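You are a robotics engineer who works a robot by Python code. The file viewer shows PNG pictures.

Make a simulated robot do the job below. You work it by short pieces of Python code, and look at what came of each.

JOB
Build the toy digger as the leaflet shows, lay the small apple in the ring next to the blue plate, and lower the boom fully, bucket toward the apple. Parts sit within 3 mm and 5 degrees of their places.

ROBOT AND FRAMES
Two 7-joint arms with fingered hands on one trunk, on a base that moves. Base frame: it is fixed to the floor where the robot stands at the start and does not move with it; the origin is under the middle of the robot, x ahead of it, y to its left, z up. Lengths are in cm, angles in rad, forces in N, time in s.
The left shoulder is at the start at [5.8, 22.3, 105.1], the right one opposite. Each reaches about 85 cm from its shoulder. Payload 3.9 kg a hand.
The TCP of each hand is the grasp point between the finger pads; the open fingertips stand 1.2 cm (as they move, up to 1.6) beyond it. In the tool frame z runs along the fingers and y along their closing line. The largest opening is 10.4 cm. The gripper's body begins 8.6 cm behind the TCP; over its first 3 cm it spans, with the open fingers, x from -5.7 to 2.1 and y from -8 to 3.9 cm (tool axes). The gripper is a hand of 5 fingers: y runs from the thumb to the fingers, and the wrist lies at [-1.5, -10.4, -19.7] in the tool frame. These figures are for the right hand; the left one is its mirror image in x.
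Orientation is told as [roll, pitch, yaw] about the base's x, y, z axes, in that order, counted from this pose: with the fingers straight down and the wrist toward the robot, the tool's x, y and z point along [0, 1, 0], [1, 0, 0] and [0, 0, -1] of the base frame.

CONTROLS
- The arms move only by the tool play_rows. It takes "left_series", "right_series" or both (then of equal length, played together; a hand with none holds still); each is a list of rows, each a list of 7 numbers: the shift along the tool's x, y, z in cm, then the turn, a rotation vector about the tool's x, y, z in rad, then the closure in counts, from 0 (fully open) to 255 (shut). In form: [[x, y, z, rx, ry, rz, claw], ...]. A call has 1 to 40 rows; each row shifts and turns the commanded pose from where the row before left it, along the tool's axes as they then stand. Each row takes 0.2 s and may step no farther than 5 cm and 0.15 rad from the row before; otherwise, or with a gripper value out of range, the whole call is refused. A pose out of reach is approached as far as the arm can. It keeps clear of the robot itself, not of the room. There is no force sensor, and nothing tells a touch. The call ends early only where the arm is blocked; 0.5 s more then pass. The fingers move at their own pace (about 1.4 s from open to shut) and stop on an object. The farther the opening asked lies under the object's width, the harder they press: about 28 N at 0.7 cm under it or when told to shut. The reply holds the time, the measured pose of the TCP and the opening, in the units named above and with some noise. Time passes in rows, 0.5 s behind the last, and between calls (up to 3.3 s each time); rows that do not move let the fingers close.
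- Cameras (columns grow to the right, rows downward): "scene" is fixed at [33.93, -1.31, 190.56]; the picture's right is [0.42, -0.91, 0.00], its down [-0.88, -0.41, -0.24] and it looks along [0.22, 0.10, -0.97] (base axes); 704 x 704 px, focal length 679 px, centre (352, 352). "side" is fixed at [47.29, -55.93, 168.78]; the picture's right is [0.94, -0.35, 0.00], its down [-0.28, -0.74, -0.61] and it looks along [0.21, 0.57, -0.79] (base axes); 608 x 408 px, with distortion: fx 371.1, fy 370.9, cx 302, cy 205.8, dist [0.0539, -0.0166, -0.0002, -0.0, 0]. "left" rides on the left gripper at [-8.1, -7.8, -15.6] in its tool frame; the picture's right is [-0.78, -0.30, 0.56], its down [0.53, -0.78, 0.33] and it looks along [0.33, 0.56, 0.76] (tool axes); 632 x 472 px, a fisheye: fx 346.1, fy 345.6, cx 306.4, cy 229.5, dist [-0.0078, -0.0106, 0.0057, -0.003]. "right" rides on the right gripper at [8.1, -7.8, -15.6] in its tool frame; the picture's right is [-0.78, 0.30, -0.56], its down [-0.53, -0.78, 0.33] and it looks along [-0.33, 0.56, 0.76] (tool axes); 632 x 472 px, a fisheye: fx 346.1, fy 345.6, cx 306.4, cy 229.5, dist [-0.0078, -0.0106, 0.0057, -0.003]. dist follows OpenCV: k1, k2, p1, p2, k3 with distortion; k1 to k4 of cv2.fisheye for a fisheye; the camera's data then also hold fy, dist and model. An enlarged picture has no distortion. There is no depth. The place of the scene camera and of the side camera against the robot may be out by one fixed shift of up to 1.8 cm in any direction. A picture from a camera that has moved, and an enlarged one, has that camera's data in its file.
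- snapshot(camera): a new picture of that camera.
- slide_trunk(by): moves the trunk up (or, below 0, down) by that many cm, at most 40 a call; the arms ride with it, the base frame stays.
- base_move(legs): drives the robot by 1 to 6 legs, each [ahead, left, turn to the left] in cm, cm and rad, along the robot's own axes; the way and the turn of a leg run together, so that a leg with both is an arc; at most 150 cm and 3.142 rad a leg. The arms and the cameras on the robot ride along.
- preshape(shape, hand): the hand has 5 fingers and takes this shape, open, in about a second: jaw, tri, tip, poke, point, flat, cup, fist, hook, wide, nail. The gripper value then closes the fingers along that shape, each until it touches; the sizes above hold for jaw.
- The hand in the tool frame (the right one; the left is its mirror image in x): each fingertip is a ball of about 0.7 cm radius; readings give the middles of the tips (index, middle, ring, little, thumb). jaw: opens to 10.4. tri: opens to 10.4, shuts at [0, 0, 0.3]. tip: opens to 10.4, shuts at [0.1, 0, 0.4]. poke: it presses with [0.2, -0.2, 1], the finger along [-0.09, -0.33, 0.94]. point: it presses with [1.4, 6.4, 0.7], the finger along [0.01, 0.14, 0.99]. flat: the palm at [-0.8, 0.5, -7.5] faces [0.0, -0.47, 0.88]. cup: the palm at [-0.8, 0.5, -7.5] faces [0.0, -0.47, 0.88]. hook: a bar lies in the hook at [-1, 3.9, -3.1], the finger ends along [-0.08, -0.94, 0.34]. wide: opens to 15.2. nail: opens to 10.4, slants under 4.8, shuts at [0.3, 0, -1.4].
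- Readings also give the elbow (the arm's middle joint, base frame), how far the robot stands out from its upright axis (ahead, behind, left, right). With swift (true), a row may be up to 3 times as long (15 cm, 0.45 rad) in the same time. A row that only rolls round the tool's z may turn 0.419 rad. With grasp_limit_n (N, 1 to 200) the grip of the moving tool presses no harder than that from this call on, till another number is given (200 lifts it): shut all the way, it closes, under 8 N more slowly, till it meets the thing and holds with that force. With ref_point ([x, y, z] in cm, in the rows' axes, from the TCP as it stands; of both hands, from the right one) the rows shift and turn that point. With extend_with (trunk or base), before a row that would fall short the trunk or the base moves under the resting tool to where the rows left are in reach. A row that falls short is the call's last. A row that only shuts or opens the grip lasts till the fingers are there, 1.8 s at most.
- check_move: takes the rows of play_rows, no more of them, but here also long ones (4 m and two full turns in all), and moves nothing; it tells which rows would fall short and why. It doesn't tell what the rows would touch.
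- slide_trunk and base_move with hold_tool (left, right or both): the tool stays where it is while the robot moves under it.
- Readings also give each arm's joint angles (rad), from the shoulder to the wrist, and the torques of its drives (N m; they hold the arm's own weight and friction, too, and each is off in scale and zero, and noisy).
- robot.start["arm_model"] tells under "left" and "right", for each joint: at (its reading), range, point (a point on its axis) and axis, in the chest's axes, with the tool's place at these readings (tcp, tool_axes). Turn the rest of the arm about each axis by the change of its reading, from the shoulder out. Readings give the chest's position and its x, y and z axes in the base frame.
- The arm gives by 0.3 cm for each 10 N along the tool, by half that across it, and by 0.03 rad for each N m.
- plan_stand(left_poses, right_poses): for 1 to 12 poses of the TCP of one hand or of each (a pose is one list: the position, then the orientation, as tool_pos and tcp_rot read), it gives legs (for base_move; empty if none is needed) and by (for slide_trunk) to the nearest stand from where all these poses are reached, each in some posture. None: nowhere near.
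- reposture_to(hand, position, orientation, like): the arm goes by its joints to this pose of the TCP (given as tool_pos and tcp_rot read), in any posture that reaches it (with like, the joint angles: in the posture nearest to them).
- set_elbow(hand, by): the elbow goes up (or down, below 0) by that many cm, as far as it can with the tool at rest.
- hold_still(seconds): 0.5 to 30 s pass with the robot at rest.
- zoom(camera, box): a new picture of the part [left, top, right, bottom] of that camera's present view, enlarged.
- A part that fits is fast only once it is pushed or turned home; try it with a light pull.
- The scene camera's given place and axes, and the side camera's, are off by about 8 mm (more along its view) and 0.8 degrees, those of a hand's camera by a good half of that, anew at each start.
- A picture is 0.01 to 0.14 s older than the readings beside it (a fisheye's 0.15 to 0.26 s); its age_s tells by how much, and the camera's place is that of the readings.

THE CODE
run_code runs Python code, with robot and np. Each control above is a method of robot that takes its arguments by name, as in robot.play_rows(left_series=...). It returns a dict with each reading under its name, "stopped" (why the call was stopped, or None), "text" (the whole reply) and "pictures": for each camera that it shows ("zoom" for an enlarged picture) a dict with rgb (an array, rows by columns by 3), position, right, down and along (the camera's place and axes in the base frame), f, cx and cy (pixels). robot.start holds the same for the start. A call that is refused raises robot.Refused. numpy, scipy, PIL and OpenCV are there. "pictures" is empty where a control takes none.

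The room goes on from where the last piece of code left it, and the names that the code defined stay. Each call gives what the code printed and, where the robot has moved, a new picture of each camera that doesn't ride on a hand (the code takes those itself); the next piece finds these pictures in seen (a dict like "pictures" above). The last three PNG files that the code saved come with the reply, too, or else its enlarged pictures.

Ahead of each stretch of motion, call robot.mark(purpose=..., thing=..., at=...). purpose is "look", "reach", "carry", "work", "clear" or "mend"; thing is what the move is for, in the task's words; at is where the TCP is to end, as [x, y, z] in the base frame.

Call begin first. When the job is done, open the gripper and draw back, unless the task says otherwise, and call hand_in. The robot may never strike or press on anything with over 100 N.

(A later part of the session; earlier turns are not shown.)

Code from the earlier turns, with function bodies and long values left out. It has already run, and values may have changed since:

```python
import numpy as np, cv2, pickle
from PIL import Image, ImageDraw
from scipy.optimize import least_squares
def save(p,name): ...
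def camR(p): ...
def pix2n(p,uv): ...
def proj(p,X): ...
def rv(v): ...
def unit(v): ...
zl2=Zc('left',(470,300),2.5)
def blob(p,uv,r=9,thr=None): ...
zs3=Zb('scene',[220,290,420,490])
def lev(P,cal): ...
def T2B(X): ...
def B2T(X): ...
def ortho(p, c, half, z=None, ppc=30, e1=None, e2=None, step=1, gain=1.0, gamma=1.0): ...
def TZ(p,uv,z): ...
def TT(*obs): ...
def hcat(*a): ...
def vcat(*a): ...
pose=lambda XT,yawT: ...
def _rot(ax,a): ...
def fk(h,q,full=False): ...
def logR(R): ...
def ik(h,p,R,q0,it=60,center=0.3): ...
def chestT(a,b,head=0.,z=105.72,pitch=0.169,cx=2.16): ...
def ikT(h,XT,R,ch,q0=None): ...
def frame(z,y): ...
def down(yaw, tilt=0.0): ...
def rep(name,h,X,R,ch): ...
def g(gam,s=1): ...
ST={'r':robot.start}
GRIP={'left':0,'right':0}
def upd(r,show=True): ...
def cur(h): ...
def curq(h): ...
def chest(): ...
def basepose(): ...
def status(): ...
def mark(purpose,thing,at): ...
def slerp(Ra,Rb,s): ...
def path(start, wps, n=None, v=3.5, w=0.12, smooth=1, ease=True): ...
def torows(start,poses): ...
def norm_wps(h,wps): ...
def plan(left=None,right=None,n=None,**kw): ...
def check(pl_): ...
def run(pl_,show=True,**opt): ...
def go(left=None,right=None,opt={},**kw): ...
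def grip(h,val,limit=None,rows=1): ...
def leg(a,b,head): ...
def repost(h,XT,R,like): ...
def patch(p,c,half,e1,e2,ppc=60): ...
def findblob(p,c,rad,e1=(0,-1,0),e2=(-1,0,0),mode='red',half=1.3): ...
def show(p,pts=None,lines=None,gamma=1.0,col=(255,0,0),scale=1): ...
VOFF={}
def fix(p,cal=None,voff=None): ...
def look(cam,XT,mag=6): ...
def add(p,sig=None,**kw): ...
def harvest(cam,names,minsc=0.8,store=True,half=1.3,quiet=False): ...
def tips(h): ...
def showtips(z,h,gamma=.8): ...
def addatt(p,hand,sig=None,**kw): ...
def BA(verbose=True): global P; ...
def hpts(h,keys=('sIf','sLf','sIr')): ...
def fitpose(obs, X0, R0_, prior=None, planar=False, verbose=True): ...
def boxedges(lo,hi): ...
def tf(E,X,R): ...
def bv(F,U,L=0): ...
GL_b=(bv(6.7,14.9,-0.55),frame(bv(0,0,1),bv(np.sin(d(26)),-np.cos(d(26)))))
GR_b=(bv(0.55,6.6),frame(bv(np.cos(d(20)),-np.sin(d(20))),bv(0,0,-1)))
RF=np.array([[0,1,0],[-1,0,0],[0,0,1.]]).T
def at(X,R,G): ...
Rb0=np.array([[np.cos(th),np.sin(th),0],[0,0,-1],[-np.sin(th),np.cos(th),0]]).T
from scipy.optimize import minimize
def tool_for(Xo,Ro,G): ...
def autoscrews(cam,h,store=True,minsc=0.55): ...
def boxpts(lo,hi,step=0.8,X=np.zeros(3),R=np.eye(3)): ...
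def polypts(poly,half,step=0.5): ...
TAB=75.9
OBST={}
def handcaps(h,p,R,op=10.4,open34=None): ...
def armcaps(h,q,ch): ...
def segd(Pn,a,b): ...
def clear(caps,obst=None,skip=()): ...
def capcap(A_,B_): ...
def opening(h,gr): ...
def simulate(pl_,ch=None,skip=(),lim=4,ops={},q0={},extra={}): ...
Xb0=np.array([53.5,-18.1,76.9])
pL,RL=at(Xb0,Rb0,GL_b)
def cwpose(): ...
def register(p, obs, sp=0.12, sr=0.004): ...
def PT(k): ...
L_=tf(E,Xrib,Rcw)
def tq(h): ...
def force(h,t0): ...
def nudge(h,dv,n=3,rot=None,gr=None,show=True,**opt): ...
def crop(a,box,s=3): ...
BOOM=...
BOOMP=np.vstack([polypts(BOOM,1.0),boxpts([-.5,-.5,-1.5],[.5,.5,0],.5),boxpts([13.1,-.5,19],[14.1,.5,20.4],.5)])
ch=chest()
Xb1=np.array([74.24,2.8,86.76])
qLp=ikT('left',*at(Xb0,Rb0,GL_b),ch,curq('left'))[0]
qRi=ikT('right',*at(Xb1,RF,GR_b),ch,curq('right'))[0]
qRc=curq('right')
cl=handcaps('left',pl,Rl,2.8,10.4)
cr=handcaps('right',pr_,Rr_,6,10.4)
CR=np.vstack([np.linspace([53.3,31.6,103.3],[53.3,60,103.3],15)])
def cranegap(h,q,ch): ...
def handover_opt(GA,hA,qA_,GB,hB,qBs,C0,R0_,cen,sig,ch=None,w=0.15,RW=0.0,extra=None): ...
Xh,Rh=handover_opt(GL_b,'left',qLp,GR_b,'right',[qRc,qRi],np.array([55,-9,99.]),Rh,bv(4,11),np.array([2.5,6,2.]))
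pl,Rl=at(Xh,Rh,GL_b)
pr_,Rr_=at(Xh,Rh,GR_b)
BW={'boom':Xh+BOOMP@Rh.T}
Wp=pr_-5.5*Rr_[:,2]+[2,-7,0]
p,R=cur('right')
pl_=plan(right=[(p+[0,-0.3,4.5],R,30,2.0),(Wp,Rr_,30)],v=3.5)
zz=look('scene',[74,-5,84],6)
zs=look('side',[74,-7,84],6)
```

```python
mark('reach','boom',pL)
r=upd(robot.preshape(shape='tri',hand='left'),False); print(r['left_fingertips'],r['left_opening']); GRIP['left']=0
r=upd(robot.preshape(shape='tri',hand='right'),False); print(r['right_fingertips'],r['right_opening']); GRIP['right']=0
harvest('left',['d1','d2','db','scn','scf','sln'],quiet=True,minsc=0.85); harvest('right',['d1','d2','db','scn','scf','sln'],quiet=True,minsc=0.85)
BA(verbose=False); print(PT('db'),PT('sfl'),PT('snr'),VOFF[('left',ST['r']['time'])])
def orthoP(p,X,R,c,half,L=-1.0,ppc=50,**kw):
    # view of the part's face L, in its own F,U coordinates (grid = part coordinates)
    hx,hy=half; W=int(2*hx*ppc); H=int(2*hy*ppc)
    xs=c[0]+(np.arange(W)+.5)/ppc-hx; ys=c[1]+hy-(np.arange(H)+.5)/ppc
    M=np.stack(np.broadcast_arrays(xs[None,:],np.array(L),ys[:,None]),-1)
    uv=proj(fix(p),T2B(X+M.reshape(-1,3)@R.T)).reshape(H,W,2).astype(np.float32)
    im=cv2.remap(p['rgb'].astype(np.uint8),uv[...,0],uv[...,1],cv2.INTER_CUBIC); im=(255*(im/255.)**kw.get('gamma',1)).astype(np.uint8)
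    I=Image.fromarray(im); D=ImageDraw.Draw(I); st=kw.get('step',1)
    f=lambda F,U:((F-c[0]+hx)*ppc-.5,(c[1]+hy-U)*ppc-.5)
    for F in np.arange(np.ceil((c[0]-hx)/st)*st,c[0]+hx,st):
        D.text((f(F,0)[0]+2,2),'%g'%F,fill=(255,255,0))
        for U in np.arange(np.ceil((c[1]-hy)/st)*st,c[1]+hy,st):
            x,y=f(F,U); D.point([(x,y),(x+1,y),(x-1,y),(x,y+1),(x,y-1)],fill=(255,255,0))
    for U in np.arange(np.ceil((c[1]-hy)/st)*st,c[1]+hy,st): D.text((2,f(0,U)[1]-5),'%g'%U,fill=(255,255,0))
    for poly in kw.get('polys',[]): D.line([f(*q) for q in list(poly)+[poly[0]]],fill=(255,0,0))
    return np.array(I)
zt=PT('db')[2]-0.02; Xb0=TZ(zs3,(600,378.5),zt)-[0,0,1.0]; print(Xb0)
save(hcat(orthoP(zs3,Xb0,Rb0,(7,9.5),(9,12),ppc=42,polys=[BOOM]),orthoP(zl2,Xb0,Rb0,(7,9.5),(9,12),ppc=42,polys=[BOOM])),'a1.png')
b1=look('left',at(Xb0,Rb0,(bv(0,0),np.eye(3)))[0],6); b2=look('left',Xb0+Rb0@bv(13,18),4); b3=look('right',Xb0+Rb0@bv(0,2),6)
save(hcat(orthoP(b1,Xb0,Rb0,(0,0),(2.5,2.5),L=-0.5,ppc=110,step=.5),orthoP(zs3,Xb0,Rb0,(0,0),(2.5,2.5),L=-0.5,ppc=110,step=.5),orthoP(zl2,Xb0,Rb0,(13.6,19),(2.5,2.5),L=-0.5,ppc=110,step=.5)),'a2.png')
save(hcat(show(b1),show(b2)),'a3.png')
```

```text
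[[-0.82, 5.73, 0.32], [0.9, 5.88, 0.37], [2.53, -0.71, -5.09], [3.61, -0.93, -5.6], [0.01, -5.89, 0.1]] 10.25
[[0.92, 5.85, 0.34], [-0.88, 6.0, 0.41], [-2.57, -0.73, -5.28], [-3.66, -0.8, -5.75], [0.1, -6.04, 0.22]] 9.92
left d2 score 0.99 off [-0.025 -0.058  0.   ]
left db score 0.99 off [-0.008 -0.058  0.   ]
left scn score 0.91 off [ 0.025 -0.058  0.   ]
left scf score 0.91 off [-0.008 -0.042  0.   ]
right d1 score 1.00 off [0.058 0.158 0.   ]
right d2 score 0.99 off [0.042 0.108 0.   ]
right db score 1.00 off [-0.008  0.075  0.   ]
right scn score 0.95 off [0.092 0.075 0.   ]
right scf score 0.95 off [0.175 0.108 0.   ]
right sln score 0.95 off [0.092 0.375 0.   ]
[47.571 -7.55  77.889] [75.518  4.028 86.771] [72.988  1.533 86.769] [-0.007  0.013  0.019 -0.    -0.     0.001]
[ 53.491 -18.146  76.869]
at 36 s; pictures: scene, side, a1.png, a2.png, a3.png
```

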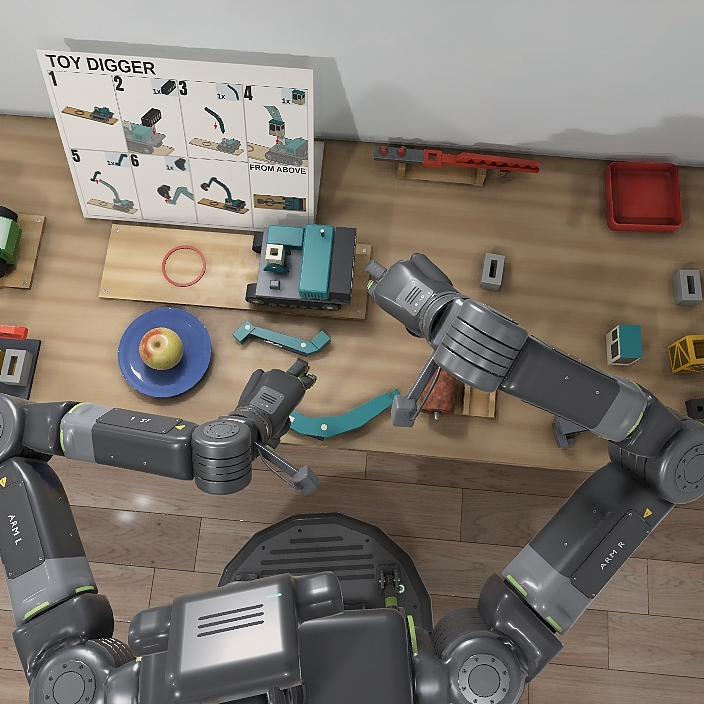

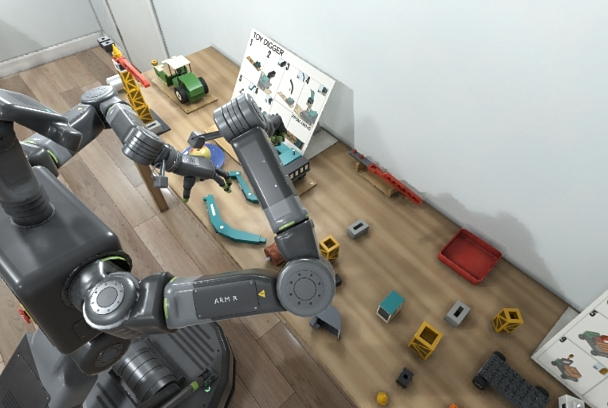

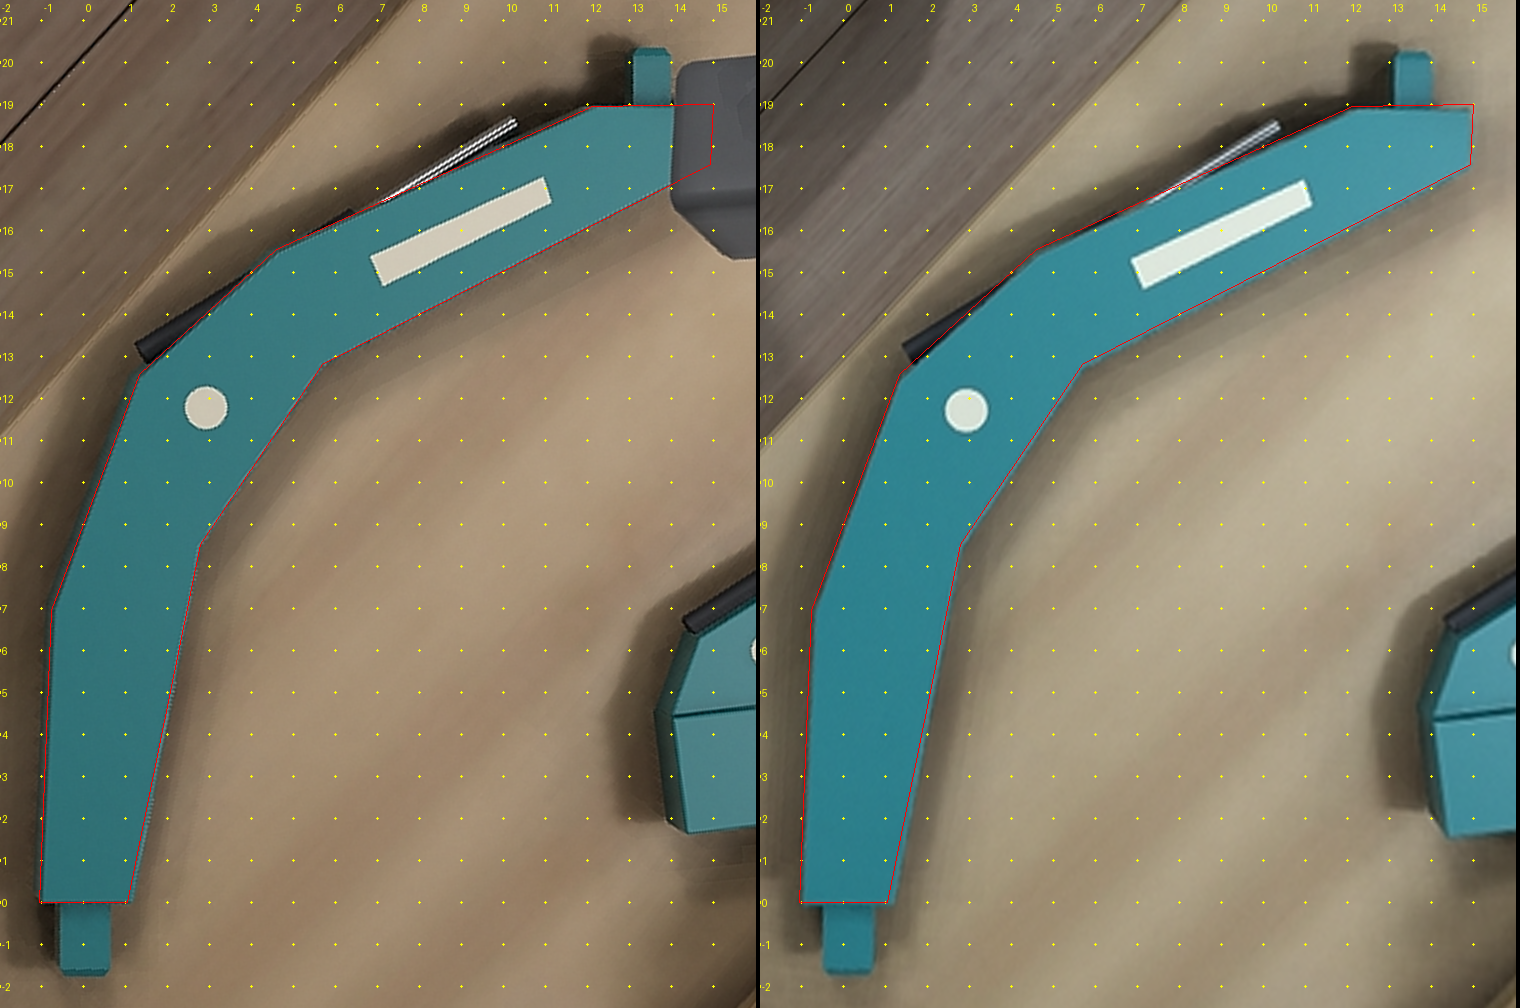

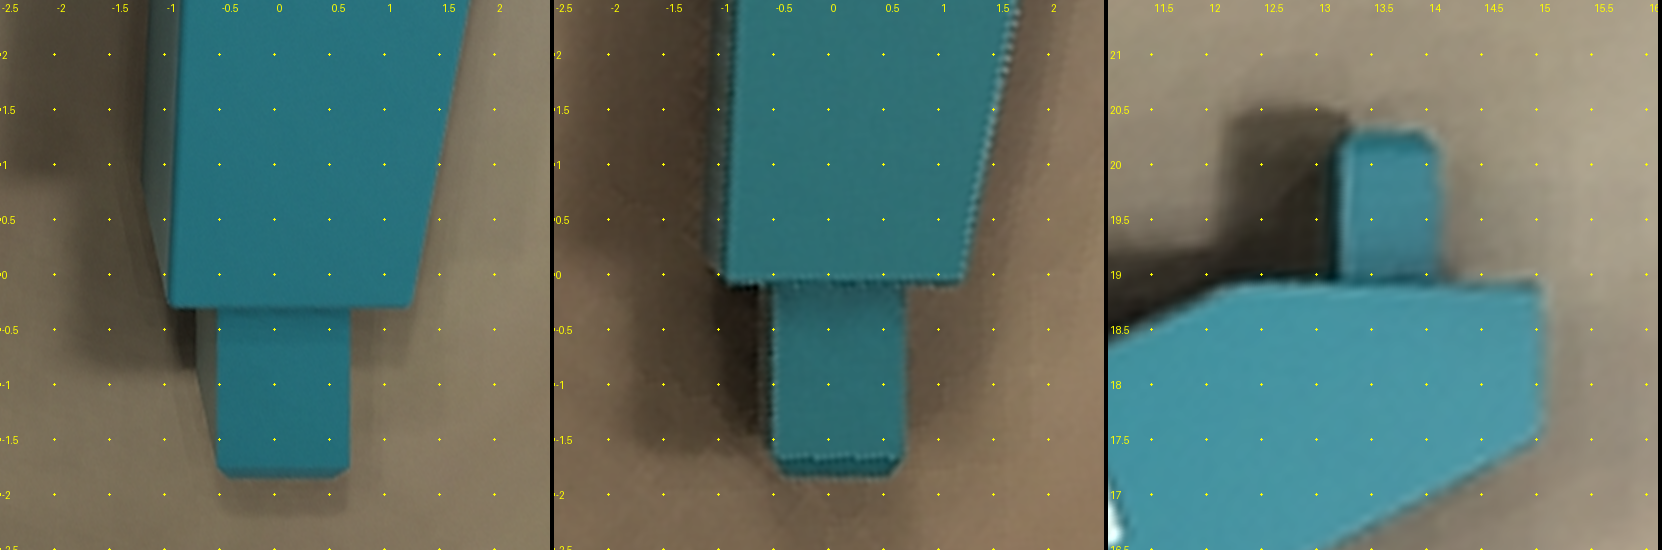

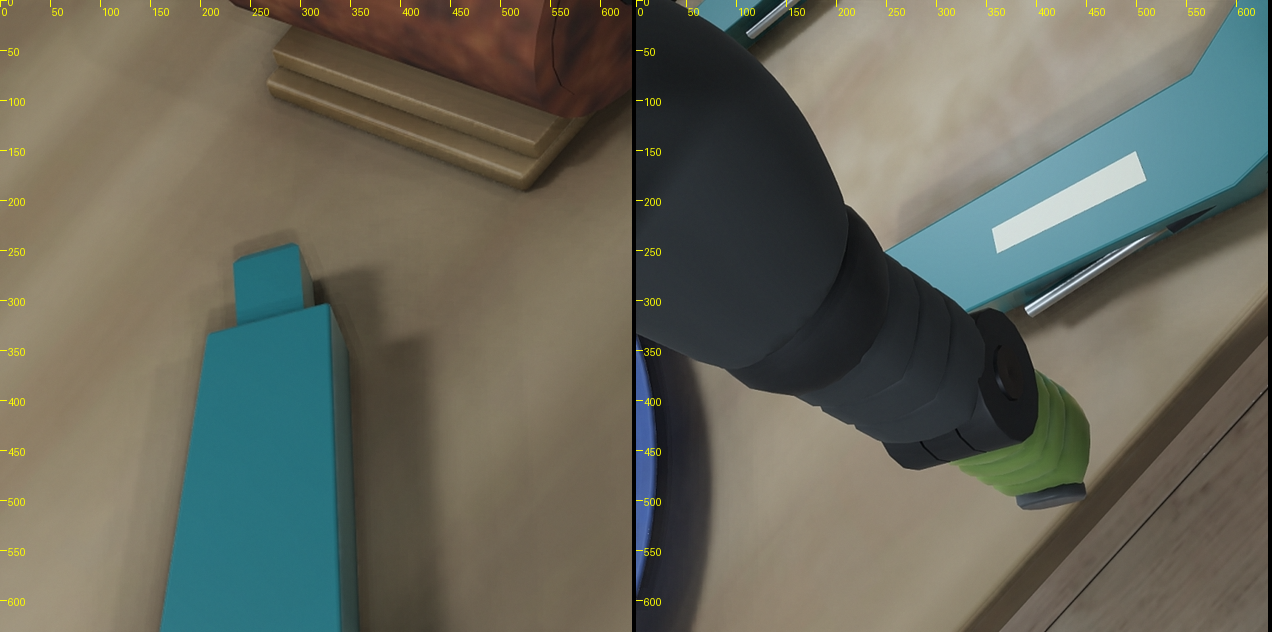

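```python
s=open('lib12.py').read()
s=s.replace("""        tip=np.array([x,yy,fz(yy)+dz]); kn=np.array(kn); mid=(tip+kn)/2+np.array([0,1.0,0])
""","""        tip=np.array([x,yy,fz(yy)+dz]); kn=np.array(kn); mid=(tip+kn)/2+np.array([0,1.0,0])
        if SHAPE(h)=='tri':
            if nm=='index': tip[0]=.9
            if nm=='middle': tip[0]=-.9
            if nm=='ring': tip=np.array([-2.57,-.73,-5.2]); mid=np.array([-2.7,1.0,-3.0])
            if nm=='little': tip=np.array([-3.65,-.85,-5.7]); mid=np.array([-4.2,0.6,-4.0])
""")
s=s[s.index('def handcaps'):]
s="SHP={}\ndef SHAPE(h): return SHP.get(h) or ST['r'][h+'_shape']\n"+s
open('lib15.py','w').write(s); exec(s)
Xb0=Xb0+Rb0@bv(0.08,-0.03)
BOOM=[(1.08,0),(-1.08,0),(-0.84,7.0),(1.28,12.55),(4.55,15.52),(12.0,18.93),(14.92,18.95),(14.92,17.55),(5.65,12.82),(2.73,8.55)]
BOOMP=np.vstack([polypts(BOOM,1.0),boxpts([-.6,-.6,-1.75],[.6,.6,0],.5),boxpts([13.1,-.47,19],[14.05,.47,20.3],.5)])
def polyedges(poly,half):
    E_=[]
    for A_,B_ in zip(poly,poly[1:]+poly[:1]):
        E_+=[(bv(*A_,l),bv(*B_,l)) for l in (-half,half)]+[(bv(*A_,-half),bv(*A_,half))]
    return E_
BOOME=polyedges(BOOM,1.0)+boxedges([-.6,-.6,-1.75],[.6,.6,0])+boxedges([13.08,-.47,18.95],[14.02,.47,20.3])
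GL_b=(bv(6.75,14.95,-0.8),GL_b[1]); pL,RL=at(Xb0,Rb0,GL_b); print(pL)
mark('reach','boom',pL)
go(left=[(pL+[0,0,2.6],RL,100)],n=6); print(ST['r']['left_fingertips'])
b1=look('left',pL,2.5); b2=look('side',pL,6)
save(hcat(show(b1,None,tf(BOOME,Xb0,Rb0)),show(b2,None,tf(BOOME,Xb0,Rb0))),'a1.png')
```

```text
[48.311 -2.576 77.669]
t 37.9 base [ 9.227 -8.048  0.144] chest [ 11.231  -7.771 105.62 ]
  left [48.236 -2.583 80.38 ] y [ 0.934 -0.357  0.001] z [ 0.002  0.002 -1.   ] open 5.47 q [ 1.45  0.49 -1.48  2.27  0.74 -1.48  1.23]
  right [ 59.655 -18.964 107.24 ] y [ 0.583  0.812 -0.013] z [ 0.245 -0.191 -0.951] open 10.39 q [ 1.93  0.85 -1.04  1.95  1.48 -1.61  0.19]
  miss left [-0.075 -0.007  0.111] [ 0.002 -0.002  0.001]
[[-0.82, 3.62, 0.36], [0.94, 3.43, 0.31], [2.48, -0.74, -5.57], [3.61, -0.79, -6.33], [-0.15, -3.13, 0.3]]
at 38 s; pictures: scene, side, a1.png
```

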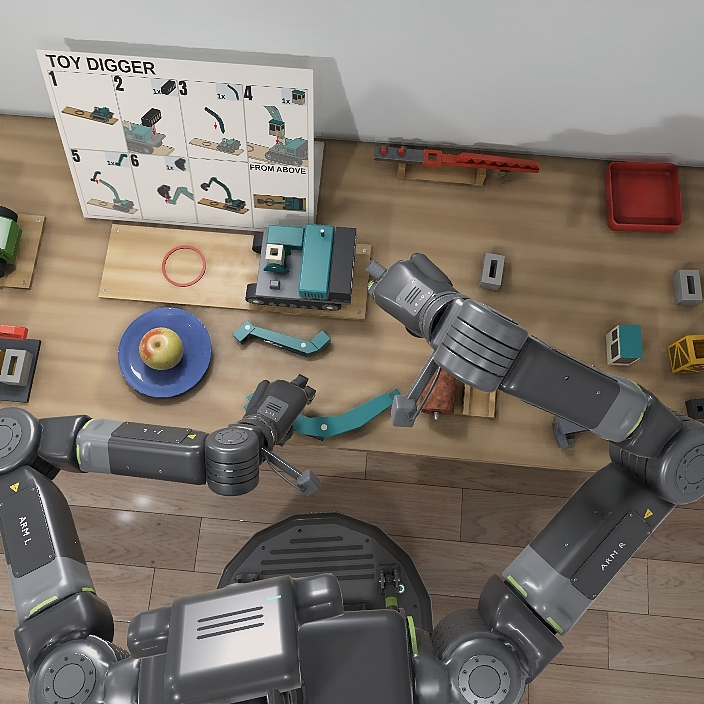

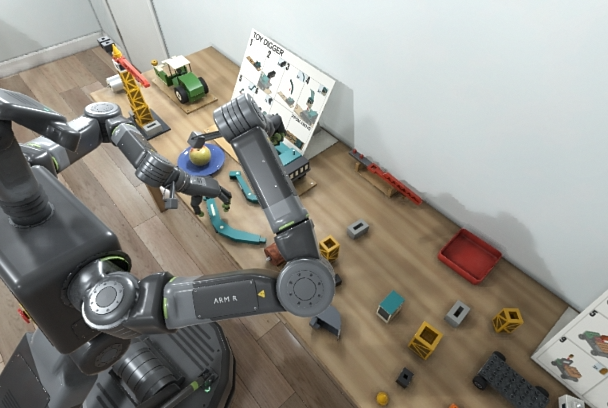

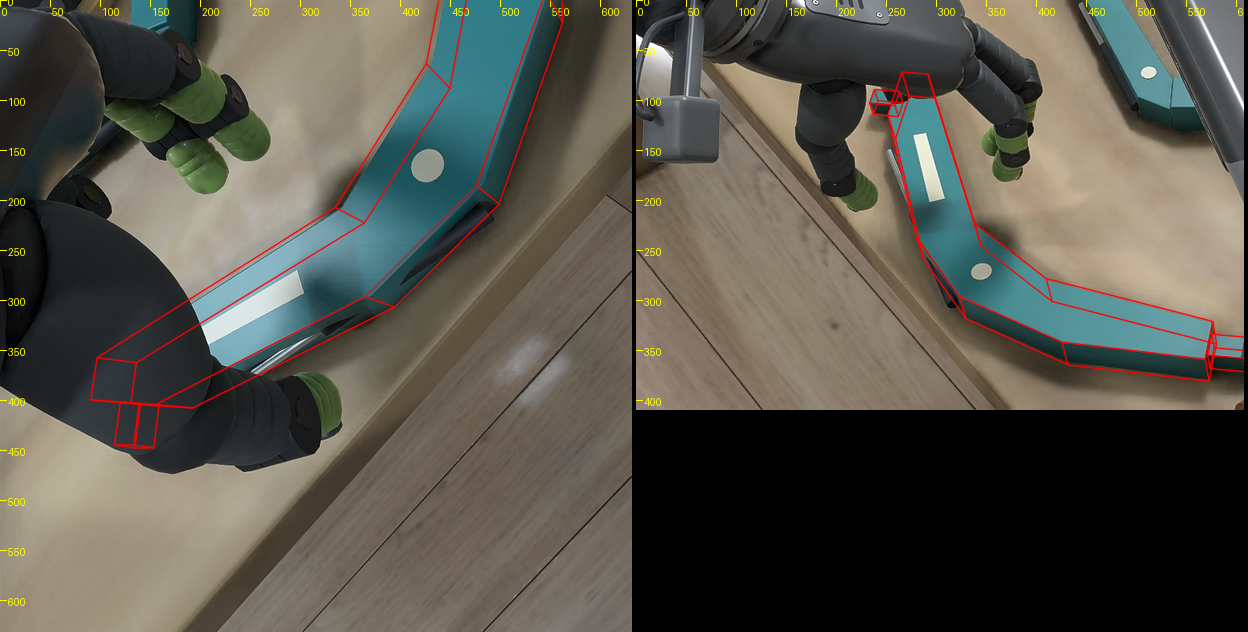

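```python
GL_b=(bv(6.75,14.9,-0.45),GL_b[1]); pL,RL=at(Xb0,Rb0,GL_b)
go(left=[(pL,RL,100)],n=4); print(tq('left'))
grip('left',255,rows=3); status()
b1=look('left',pL,2.5); b2=look('side',pL+[0,-5,0],5)
save(hcat(show(b1,None,tf(BOOME,Xb0,Rb0)),show(b2,None,tf(BOOME,Xb0,Rb0))),'a1.png')
```

```text
t 39.3 base [ 9.227 -8.048  0.144] chest [ 11.231  -7.771 105.62 ]
  left [48.375 -2.667 77.3  ] y [ 0.934 -0.356 -0.003] z [-0.006 -0.006 -1.   ] open 6.32 q [ 1.39  0.5  -1.52  2.24  0.66 -1.43  1.22]
  right [ 59.655 -18.964 107.24 ] y [ 0.583  0.812 -0.013] z [ 0.245 -0.191 -0.951] open 10.39 q [ 1.93  0.85 -1.04  1.95  1.48 -1.61  0.19]
  miss left [ 0.03  -0.054 -0.019] [-0.006  0.006  0.002]
[13.83 -1.05  9.12  2.97 -0.86  0.32 -0.07]
grip left open 1.93 [[-0.81, 1.74, 0.41], [0.95, 1.66, 0.47], [2.54, -0.7, -6.06], [3.57, -0.86, -6.74], [-0.01, -2.05, 0.26]]
t 41.6 base [ 9.227 -8.048  0.144] chest [ 11.231  -7.771 105.62 ]
  left [48.352 -2.615 77.3  ] y [ 0.934 -0.356 -0.003] z [-0.006 -0.006 -1.   ] open 1.93 q [ 1.39  0.5  -1.52  2.24  0.66 -1.43  1.22]
  right [ 59.655 -18.964 107.24 ] y [ 0.583  0.812 -0.013] z [ 0.245 -0.191 -0.951] open 10.39 q [ 1.93  0.85 -1.04  1.95  1.48 -1.61  0.19]
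at 42 s; pictures: scene, side, a1.png
```

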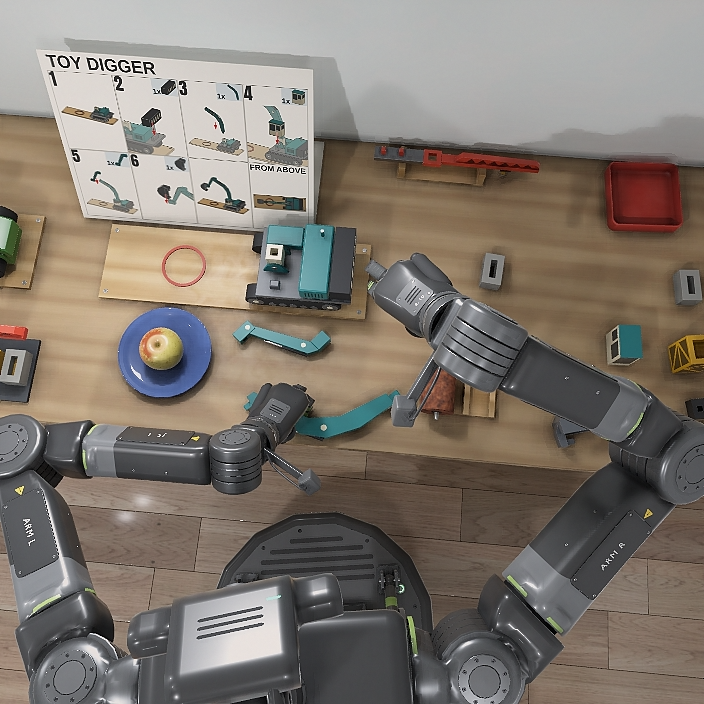

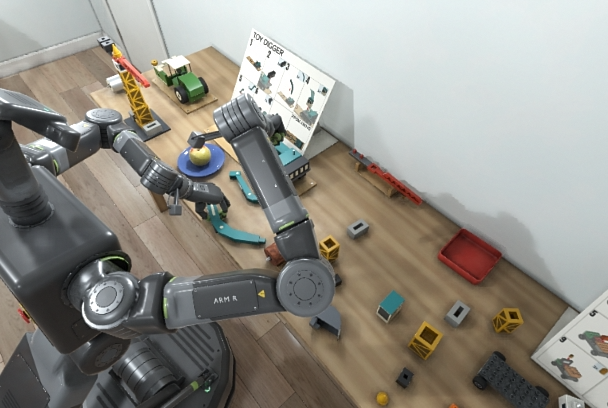

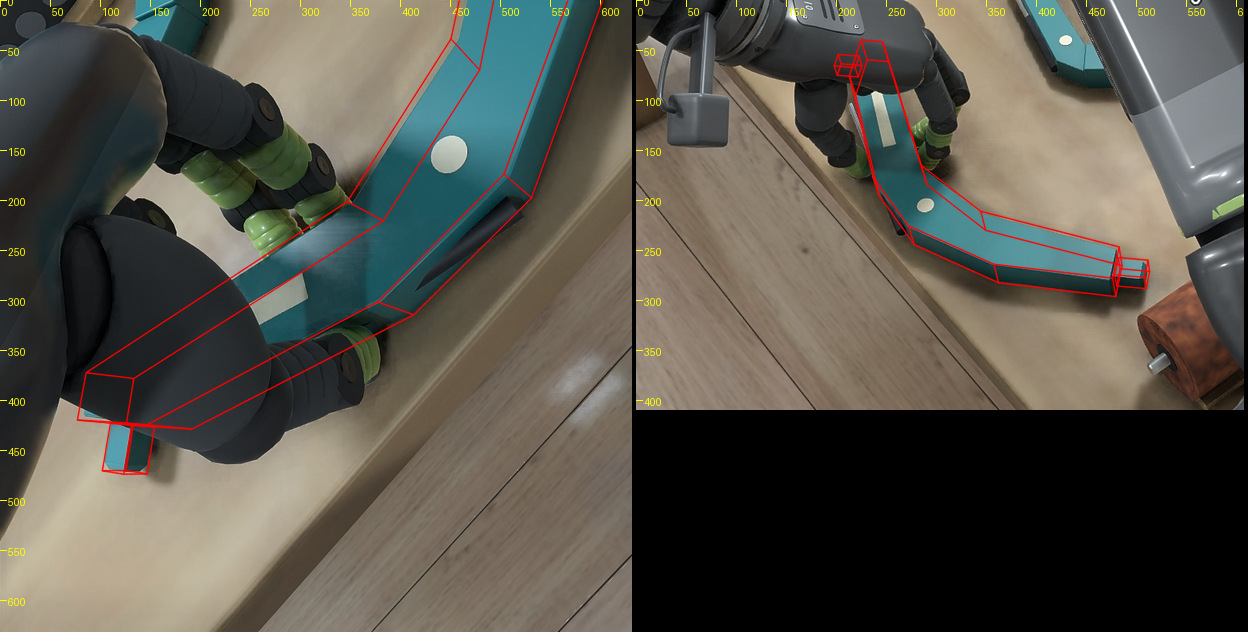

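```python
from scipy.spatial import cKDTree
def inhand(h,X,R):
    p_,R_=cur(h); return (R_.T@(X-p_),R_.T@R)
def held(h,G,pose=None):
    p_,R_=pose or cur(h); return p_+R_@G[0],R_@G[1]
def simcarry(pl_,h,G,PTS,skip=(),start=0):
    o='left' if h=='right' else 'right'; worst={}; T_={k:cKDTree(v) for k,v in OBST.items() if k not in skip}; q=curq(o); qh=curq(h)
    for i,(p_,R_,gr) in enumerate(pl_[h][1]):
        X,R=held(h,G,(p_,R_)); W=X+PTS@R.T
        po,Ro,go_=pl_[o][1][i] if o in pl_ else (*cur(o),GRIP[o]); q=ikT(o,po,Ro,chest(),q)[0]; qh=ikT(h,p_,R_,chest(),qh)[0]
        if i<start: continue
        res={k:t.query(W)[0].min() for k,t in T_.items()}; res['table']=W[:,2].min()-TAB
        res['other']=clear(handcaps(o,po,Ro,opening(o,go_))+armcaps(o,q,chest()),{'x':W})['x'][0]
        for k,v in res.items():
            if v<worst.get(k,(99,))[0]: worst[k]=(round(float(v),1),i)
    print('  load near:',{k:v for k,v in worst.items() if v[0]<5})
Gb=inhand('left',Xb0,Rb0)
p,R=cur('left'); plh,Rlh=tool_for(Xh,Rh,Gb); pr_,Rr_=at(Xh,Rh,GR_b)
pc,Rc2=cur('right')
pl_=plan(left=[(p+[0,0,5],R,None,1.6),(plh+[-1,1,-5],slerp(R,Rlh,0.6)),(plh,Rlh)],right=[(pc+[0,0,1],Rc2,0,8),(pr_-4.5*Rr_[:,2],Rr_,70,3)]); simulate(pl_,ops={'left':2.8}); simcarry(pl_,'left',Gb,BOOMP,start=2); check(pl_)
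```

```text
sim left 18 rows err 0.00 margin 0.25 [ 1.07  0.46 -0.8   1.72  1.96 -1.1   1.1 ] elbow [34. 32. 87.]
sim right 18 rows err 0.00 margin 0.54 [ 2.16  0.72 -1.37  1.96  1.52 -1.44  0.38] elbow [ 44. -46. 116.]
  near: {('left', 'crane'): (6.0, 'fore', 12), ('left', 'table'): (0.6, 'middletip', 0)} arm-arm (np.float64(8.7), 'palm', 'indextip', 17)
  load near: {'roller': (2.8, 3), 'table': (4.0, 2), 'other': (3.4, 17)}
every row is in reach
left fingertips at the last pose, as now bent (base frame): [[53.4, 10.2, 96.1], [52.6, 10.4, 94.5], [51.4, 17.4, 94.2], [51.1, 18.1, 93.2], [49.8, 11.3, 97.2]]
right fingertips at the last pose, as now bent (base frame): [[59.1, 14.6, 105.7], [60.8, 14.3, 106.2], [58.9, 8.1, 112.4], [59.7, 7.7, 113.5], [56.9, 3.0, 106.5]]
at 42 s; pictures: scene, side
```

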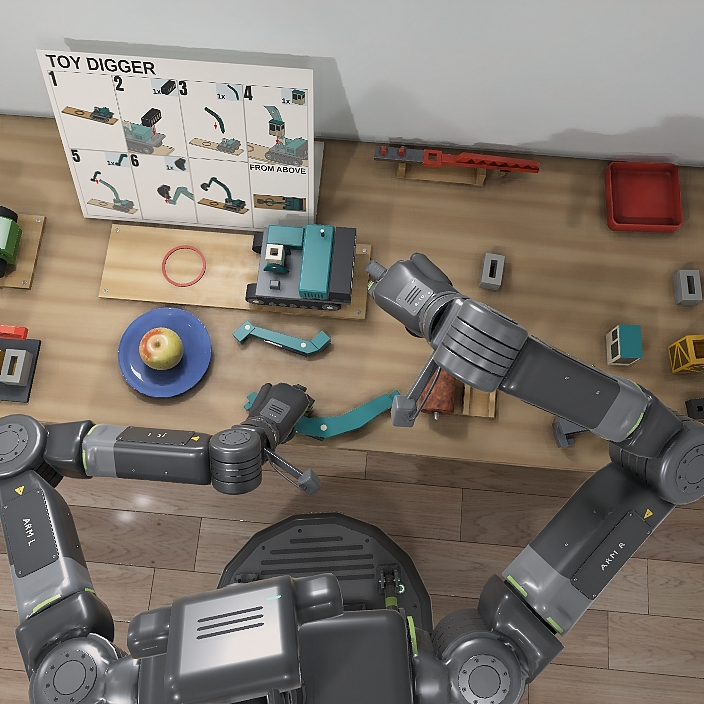

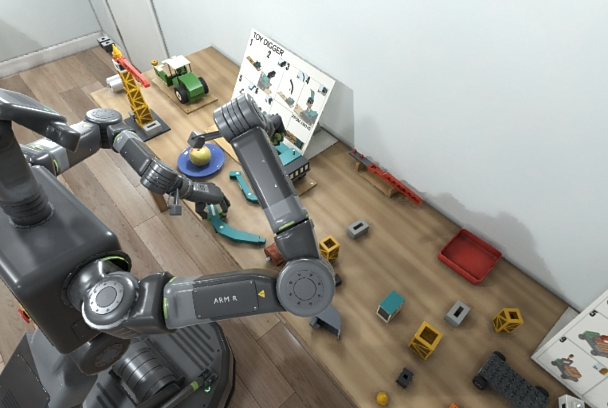

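```python
mark('carry','boom',plh)
run(pl_); print(ST['r']['left_elbow'],B2T(ST['r']['left_elbow']))
Xe,Re=held('left',Gb)
b1=look('left',Xe+Re@bv(1.5,7),2.2); b2=look('right',Xe+Re@bv(4,10),2); b3=look('scene',Xe+Re@bv(4,10),4.5); b4=look('side',Xe+Re@bv(4,10),4)
L_=tf(BOOME,Xe,Re)
save(vcat(hcat(show(b1,None,L_),show(b2,None,L_)),hcat(show(b3,None,L_),show(b4,None,L_))),'a1.png')
```

```text
t 45.6 base [ 9.218 -8.044  0.144] chest [ 11.187  -7.659 105.64 ]
  left [52.358 -7.666 96.19 ] y [ 0.711 -0.521 -0.472] z [-0.58  -0.814  0.026] open 1.92 q [ 1.12  0.5  -0.88  1.72  2.02 -1.04  1.07]
  right [ 57.968 -12.164 106.36 ] y [ 0.577  0.816 -0.021] z [ 0.241 -0.195 -0.951] open 7.59 q [ 1.97  0.68 -1.12  1.97  1.43 -1.61  0.36]
  miss left [0.13  0.135 0.012] [ 0.002  0.    -0.001]
  miss right [ 0.093 -0.045 -0.021] [-0.002  0.001  0.004]
[20.62, 42.78, 88.9] [34.286 32.86  88.9  ]
at 46 s; pictures: scene, side, a1.png
```

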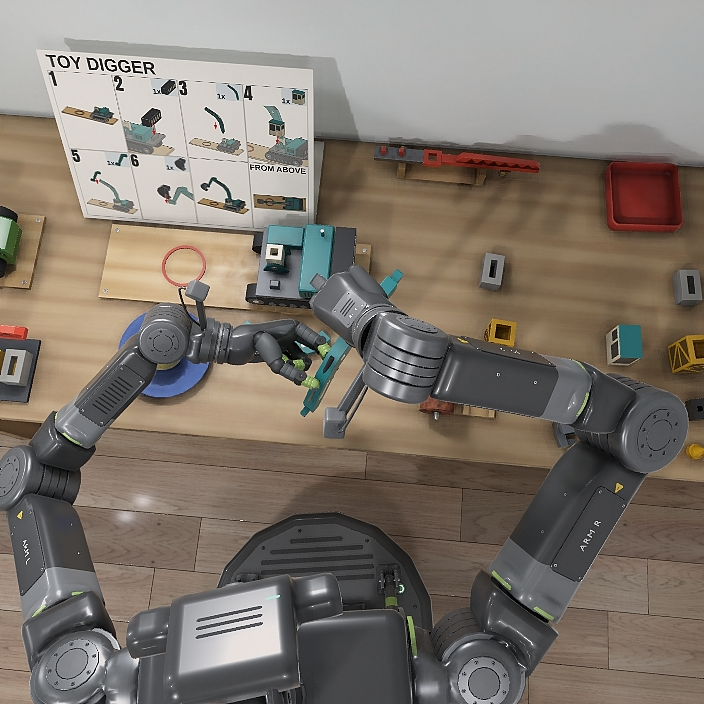

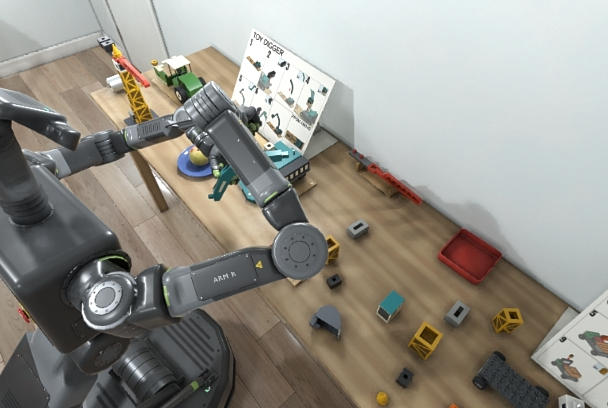

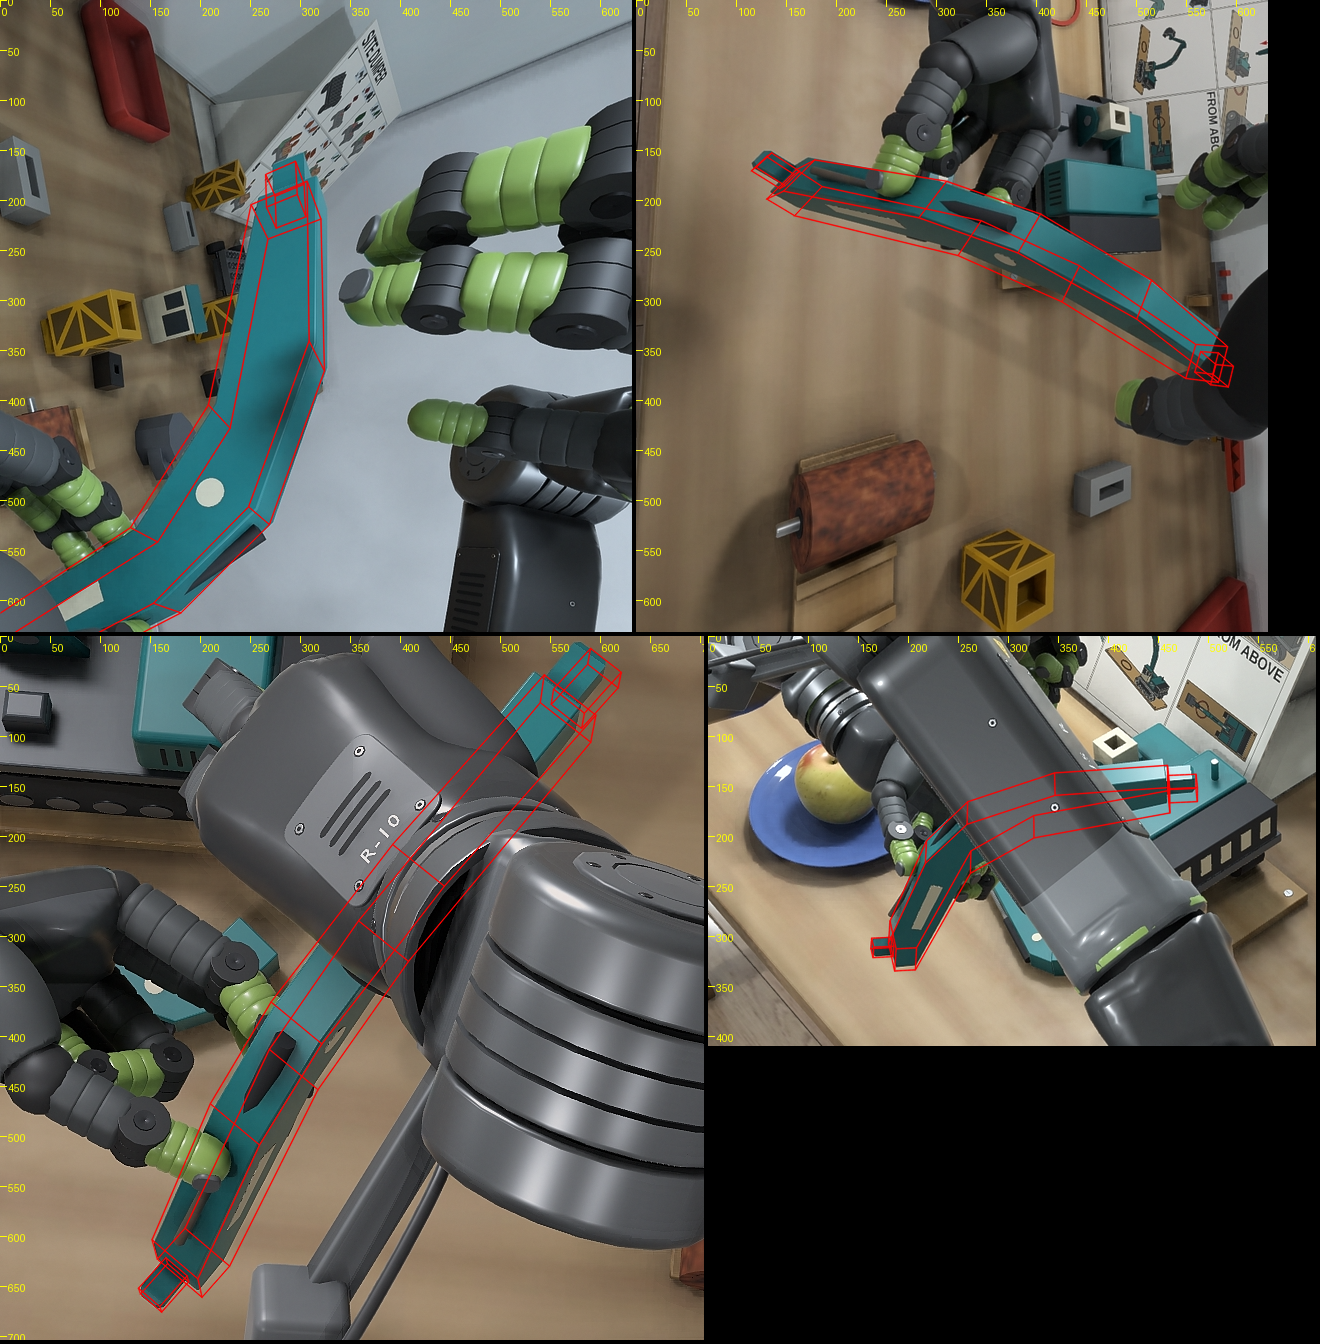

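```python
lib16=r'''
def prism(poly,l0,l1):
    poly=[np.array(q,float) for q in poly]
    ar=sum(a[0]*b[1]-a[1]*b[0] for a,b in zip(poly,poly[1:]+poly[:1]))
    if ar<0: poly=poly[::-1]
    n=len(poly); faces=[([bv(*q,l0) for q in poly],bv(0,0,-1)),([bv(*q,l1) for q in poly],bv(0,0,1))]; edges=[]
    for i in range(n):
        a,b=poly[i],poly[(i+1)%n]; t=unit(b-a); faces.append(([bv(*a,l0),bv(*b,l0),bv(*b,l1),bv(*a,l1)],bv(t[1],-t[0])))
    for i in range(n):
        a,b=poly[i],poly[(i+1)%n]
        edges+=[(bv(*a,l0),bv(*b,l0),faces[0][1],faces[2+i][1]),(bv(*a,l1),bv(*b,l1),faces[1][1],faces[2+i][1]),(bv(*a,l0),bv(*a,l1),faces[2+(i-1)%n][1],faces[2+i][1])]
    return faces,edges
def model(*pr): return sum([p[0] for p in pr],[]),sum([p[1] for p in pr],[])
def teal(rgb):
    f=cv2.GaussianBlur(rgb.astype(np.float32),(0,0),0.8); return (np.minimum(f[...,1],f[...,2])-f[...,0])
def tealrel(rgb):
    f=cv2.GaussianBlur(rgb.astype(np.float32),(0,0),0.8); return (np.minimum(f[...,1],f[...,2])-f[...,0])/(f[...,1]+12)
def silsamples(M,q,X,R,shape,step=0.25):
    cam=R.T@(B2T(q['position'])-X); mask=np.zeros(shape,np.uint8); pj=lambda m:proj(q,T2B(X+np.array(m)@R.T))
    for f,n in M[0]:
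        u=pj(f)
        if np.abs(u).max()<2e4: cv2.fillPoly(mask,[(u*16).astype(np.int32)],1,cv2.LINE_8,4)
    out=[]
    for a,b,n1,n2 in M[1]:
        if ((cam-a)@n1>0)==((cam-a)@n2>0): continue
        L=np.linalg.norm(b-a); k=int(L/step)
        if k<1: continue
        S=a+np.outer((np.arange(k)+.5)/k,b-a); u=pj(S).reshape(-1,2); t=pj(b)-pj(a)
        if np.linalg.norm(t)<6: continue
        t=unit(t); nn=np.array([t[1],-t[0]])
        for m,uv in zip(S,u):
            if not(14<uv[0]<shape[1]-15 and 14<uv[1]<shape[0]-15): continue
            g=lambda s:mask[int(round(uv[1]+s*nn[1])),int(round(uv[0]+s*nn[0]))]
            if g(2.5)==g(-2.5): continue
            s=-1 if g(2.5) else 1
            if g(5*s): continue
            out.append((m,uv,nn*s))
    return out
def edgefit(M,pics,X,R,prior=np.array([.5,.5,.5,.06,.06,.06]),wins=(0.8,0.4,0.2,0.12),cen=np.zeros(3),feat=tealrel,lo=0.16,stepmin=0.12,pts=[],verbose=True):
    X0,R0_=X.copy(),R.copy(); C0=X0+R0_@cen; x=np.zeros(6); F=[fix(p) for p in pics]; SC=[feat(p['rgb']) for p in pics]
    def pose(x): Rr=rv(x[3:])@R0_; return C0+x[:3]-Rr@cen,Rr
    for win in wins:
        X,R=pose(x); D=[]
        for p,q,sc in zip(pics,F,SC):
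            S=silsamples(M,q,X,R,sc.shape); got=[]
            for m,uv,n in S:
                ppc=np.linalg.norm(proj(q,T2B(X+R@m)+0.1*(q['right']*n[0]+q['down']*n[1]))-uv)/0.1; w=max(4,int(win*ppc)); ts=np.arange(-w-3,w+3.01,0.5)
                tt=np.array([n[1],-n[0]]); pr=0
                for o in (-1.5,0,1.5):
                    g=(uv+o*tt+ts[:,None]*n).astype(np.float32); pr=pr+cv2.remap(sc,g[None,:,0].copy(),g[None,:,1].copy(),cv2.INTER_LINEAR,borderMode=cv2.BORDER_REPLICATE)[0]/3
                st=pr[:-10]-pr[10:]; tc=ts[5:-5]; ok=(pr[:-10]>lo)&(pr[10:]<lo)&(st>stepmin)
                if not ok.any(): continue
                i=np.argmax(np.where(ok,st*np.exp(-(tc/(1.2*w))**2),-1)); seg=pr[i:i+11]; half=(seg[0]+seg[-1])/2; j=np.argmax(seg<half); t0=ts[i+j-1]+0.5*(seg[j-1]-half)/(seg[j-1]-seg[j]+1e-9)
                got.append((m,uv+t0*n,n,ppc))
            D.append(got)
        A=[[np.array(z) for z in zip(*g)] if g else None for g in D]
        def res(x,split=False):
            X,R=pose(x); r=[]
            for p,q,a in zip(pics,F,A):
                if a is None: r.append(np.zeros(0)); continue
                u=proj(q,T2B(X+a[0]@R.T)).reshape(-1,2); r.append(((u-a[1])*a[2]).sum(1)/a[3]/(1 if split else p.get('s_cm',0.05)))
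            if split: return r
            for p,m,uv in pts:
                q=fix(p); n=pix2n(q,uv)[0]; dv=(T2B(X+R@np.array(m,float))-q['position'])@camR(q); r.append((dv-n*(dv@n))/0.02)
            return np.concatenate(r+[x/prior])
        s=least_squares(res,x,loss='cauchy',f_scale=max(1.0,win/0.2)); x=s.x
    X,R=pose(x)
    if verbose:
        print('fit shift',x[:3],'turn deg',np.degrees(x[3:]),[(p['cam'],len(r),round(float(np.median(np.abs(r))),3) if len(r) else 0) for p,r in zip(pics,res(x,True))])
        sd=np.sqrt(np.diag(np.linalg.pinv(s.jac.T@s.jac))); print('   sd',sd[:3],np.degrees(sd[3:]))
    return X,R
def showm(p,M,X,R,gamma=1.0,lines=None,scale=1):
    q=fix(p); cam=R.T@(B2T(q['position'])-X)
    return show(p,None,tf([(a,b) for a,b,n1,n2 in M[1] if (cam-a)@n1>0 or (cam-a)@n2>0],X,R)+(lines or []),gamma=gamma,scale=scale)
def rect(f0,f1,u0,u1): return [(f0,u0),(f1,u0),(f1,u1),(f0,u1)]
'''
open('lib16.py','w').write(lib16); exec(lib16)
MB=model(prism(BOOM,-1,1),prism(rect(-.6,.6,-1.72,0),-.6,.6),prism(rect(13.08,14.02,18.95,20.28),-.47,.47))
for pp in ([b1],[b2],[b3,b4],[b1,b2,b3,b4]):
    X_,R_=edgefit(MB,pp,Xe,Re,cen=bv(1,6.6))
save(vcat(hcat(showm(b1,MB,X_,R_),showm(b2,MB,X_,R_)),hcat(showm(b3,MB,X_,R_),showm(b4,MB,X_,R_))),'a1.png')
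```

```text
fit shift [-0.12  -0.317  0.044] turn deg [-0.04  -2.771  4.693] [('left', 161, 0.017)]
   sd [0.027 0.076 0.02 ] [0.663 0.452 0.313]
fit shift [ 0.337  0.383 -0.821] turn deg [ 2.64  -1.005  3.521] [('right', 138, 0.031)]
   sd [0.114 0.041 0.056] [0.259 0.546 0.13 ]
fit shift [0.128 0.067 0.525] turn deg [ 2.173 -1.316  3.347] [('scene', 90, 0.027), ('side', 125, 0.07)]
   sd [0.037 0.018 0.03 ] [0.128 0.222 0.117]
fit shift [-0.096  0.184  0.214] turn deg [ 2.061 -2.899  3.016] [('left', 157, 0.028), ('right', 119, 0.087), ('scene', 101, 0.06), ('side', 130, 0.126)]
   sd [0.019 0.015 0.01 ] [0.11  0.129 0.095]
at 46 s; pictures: a1.png
```

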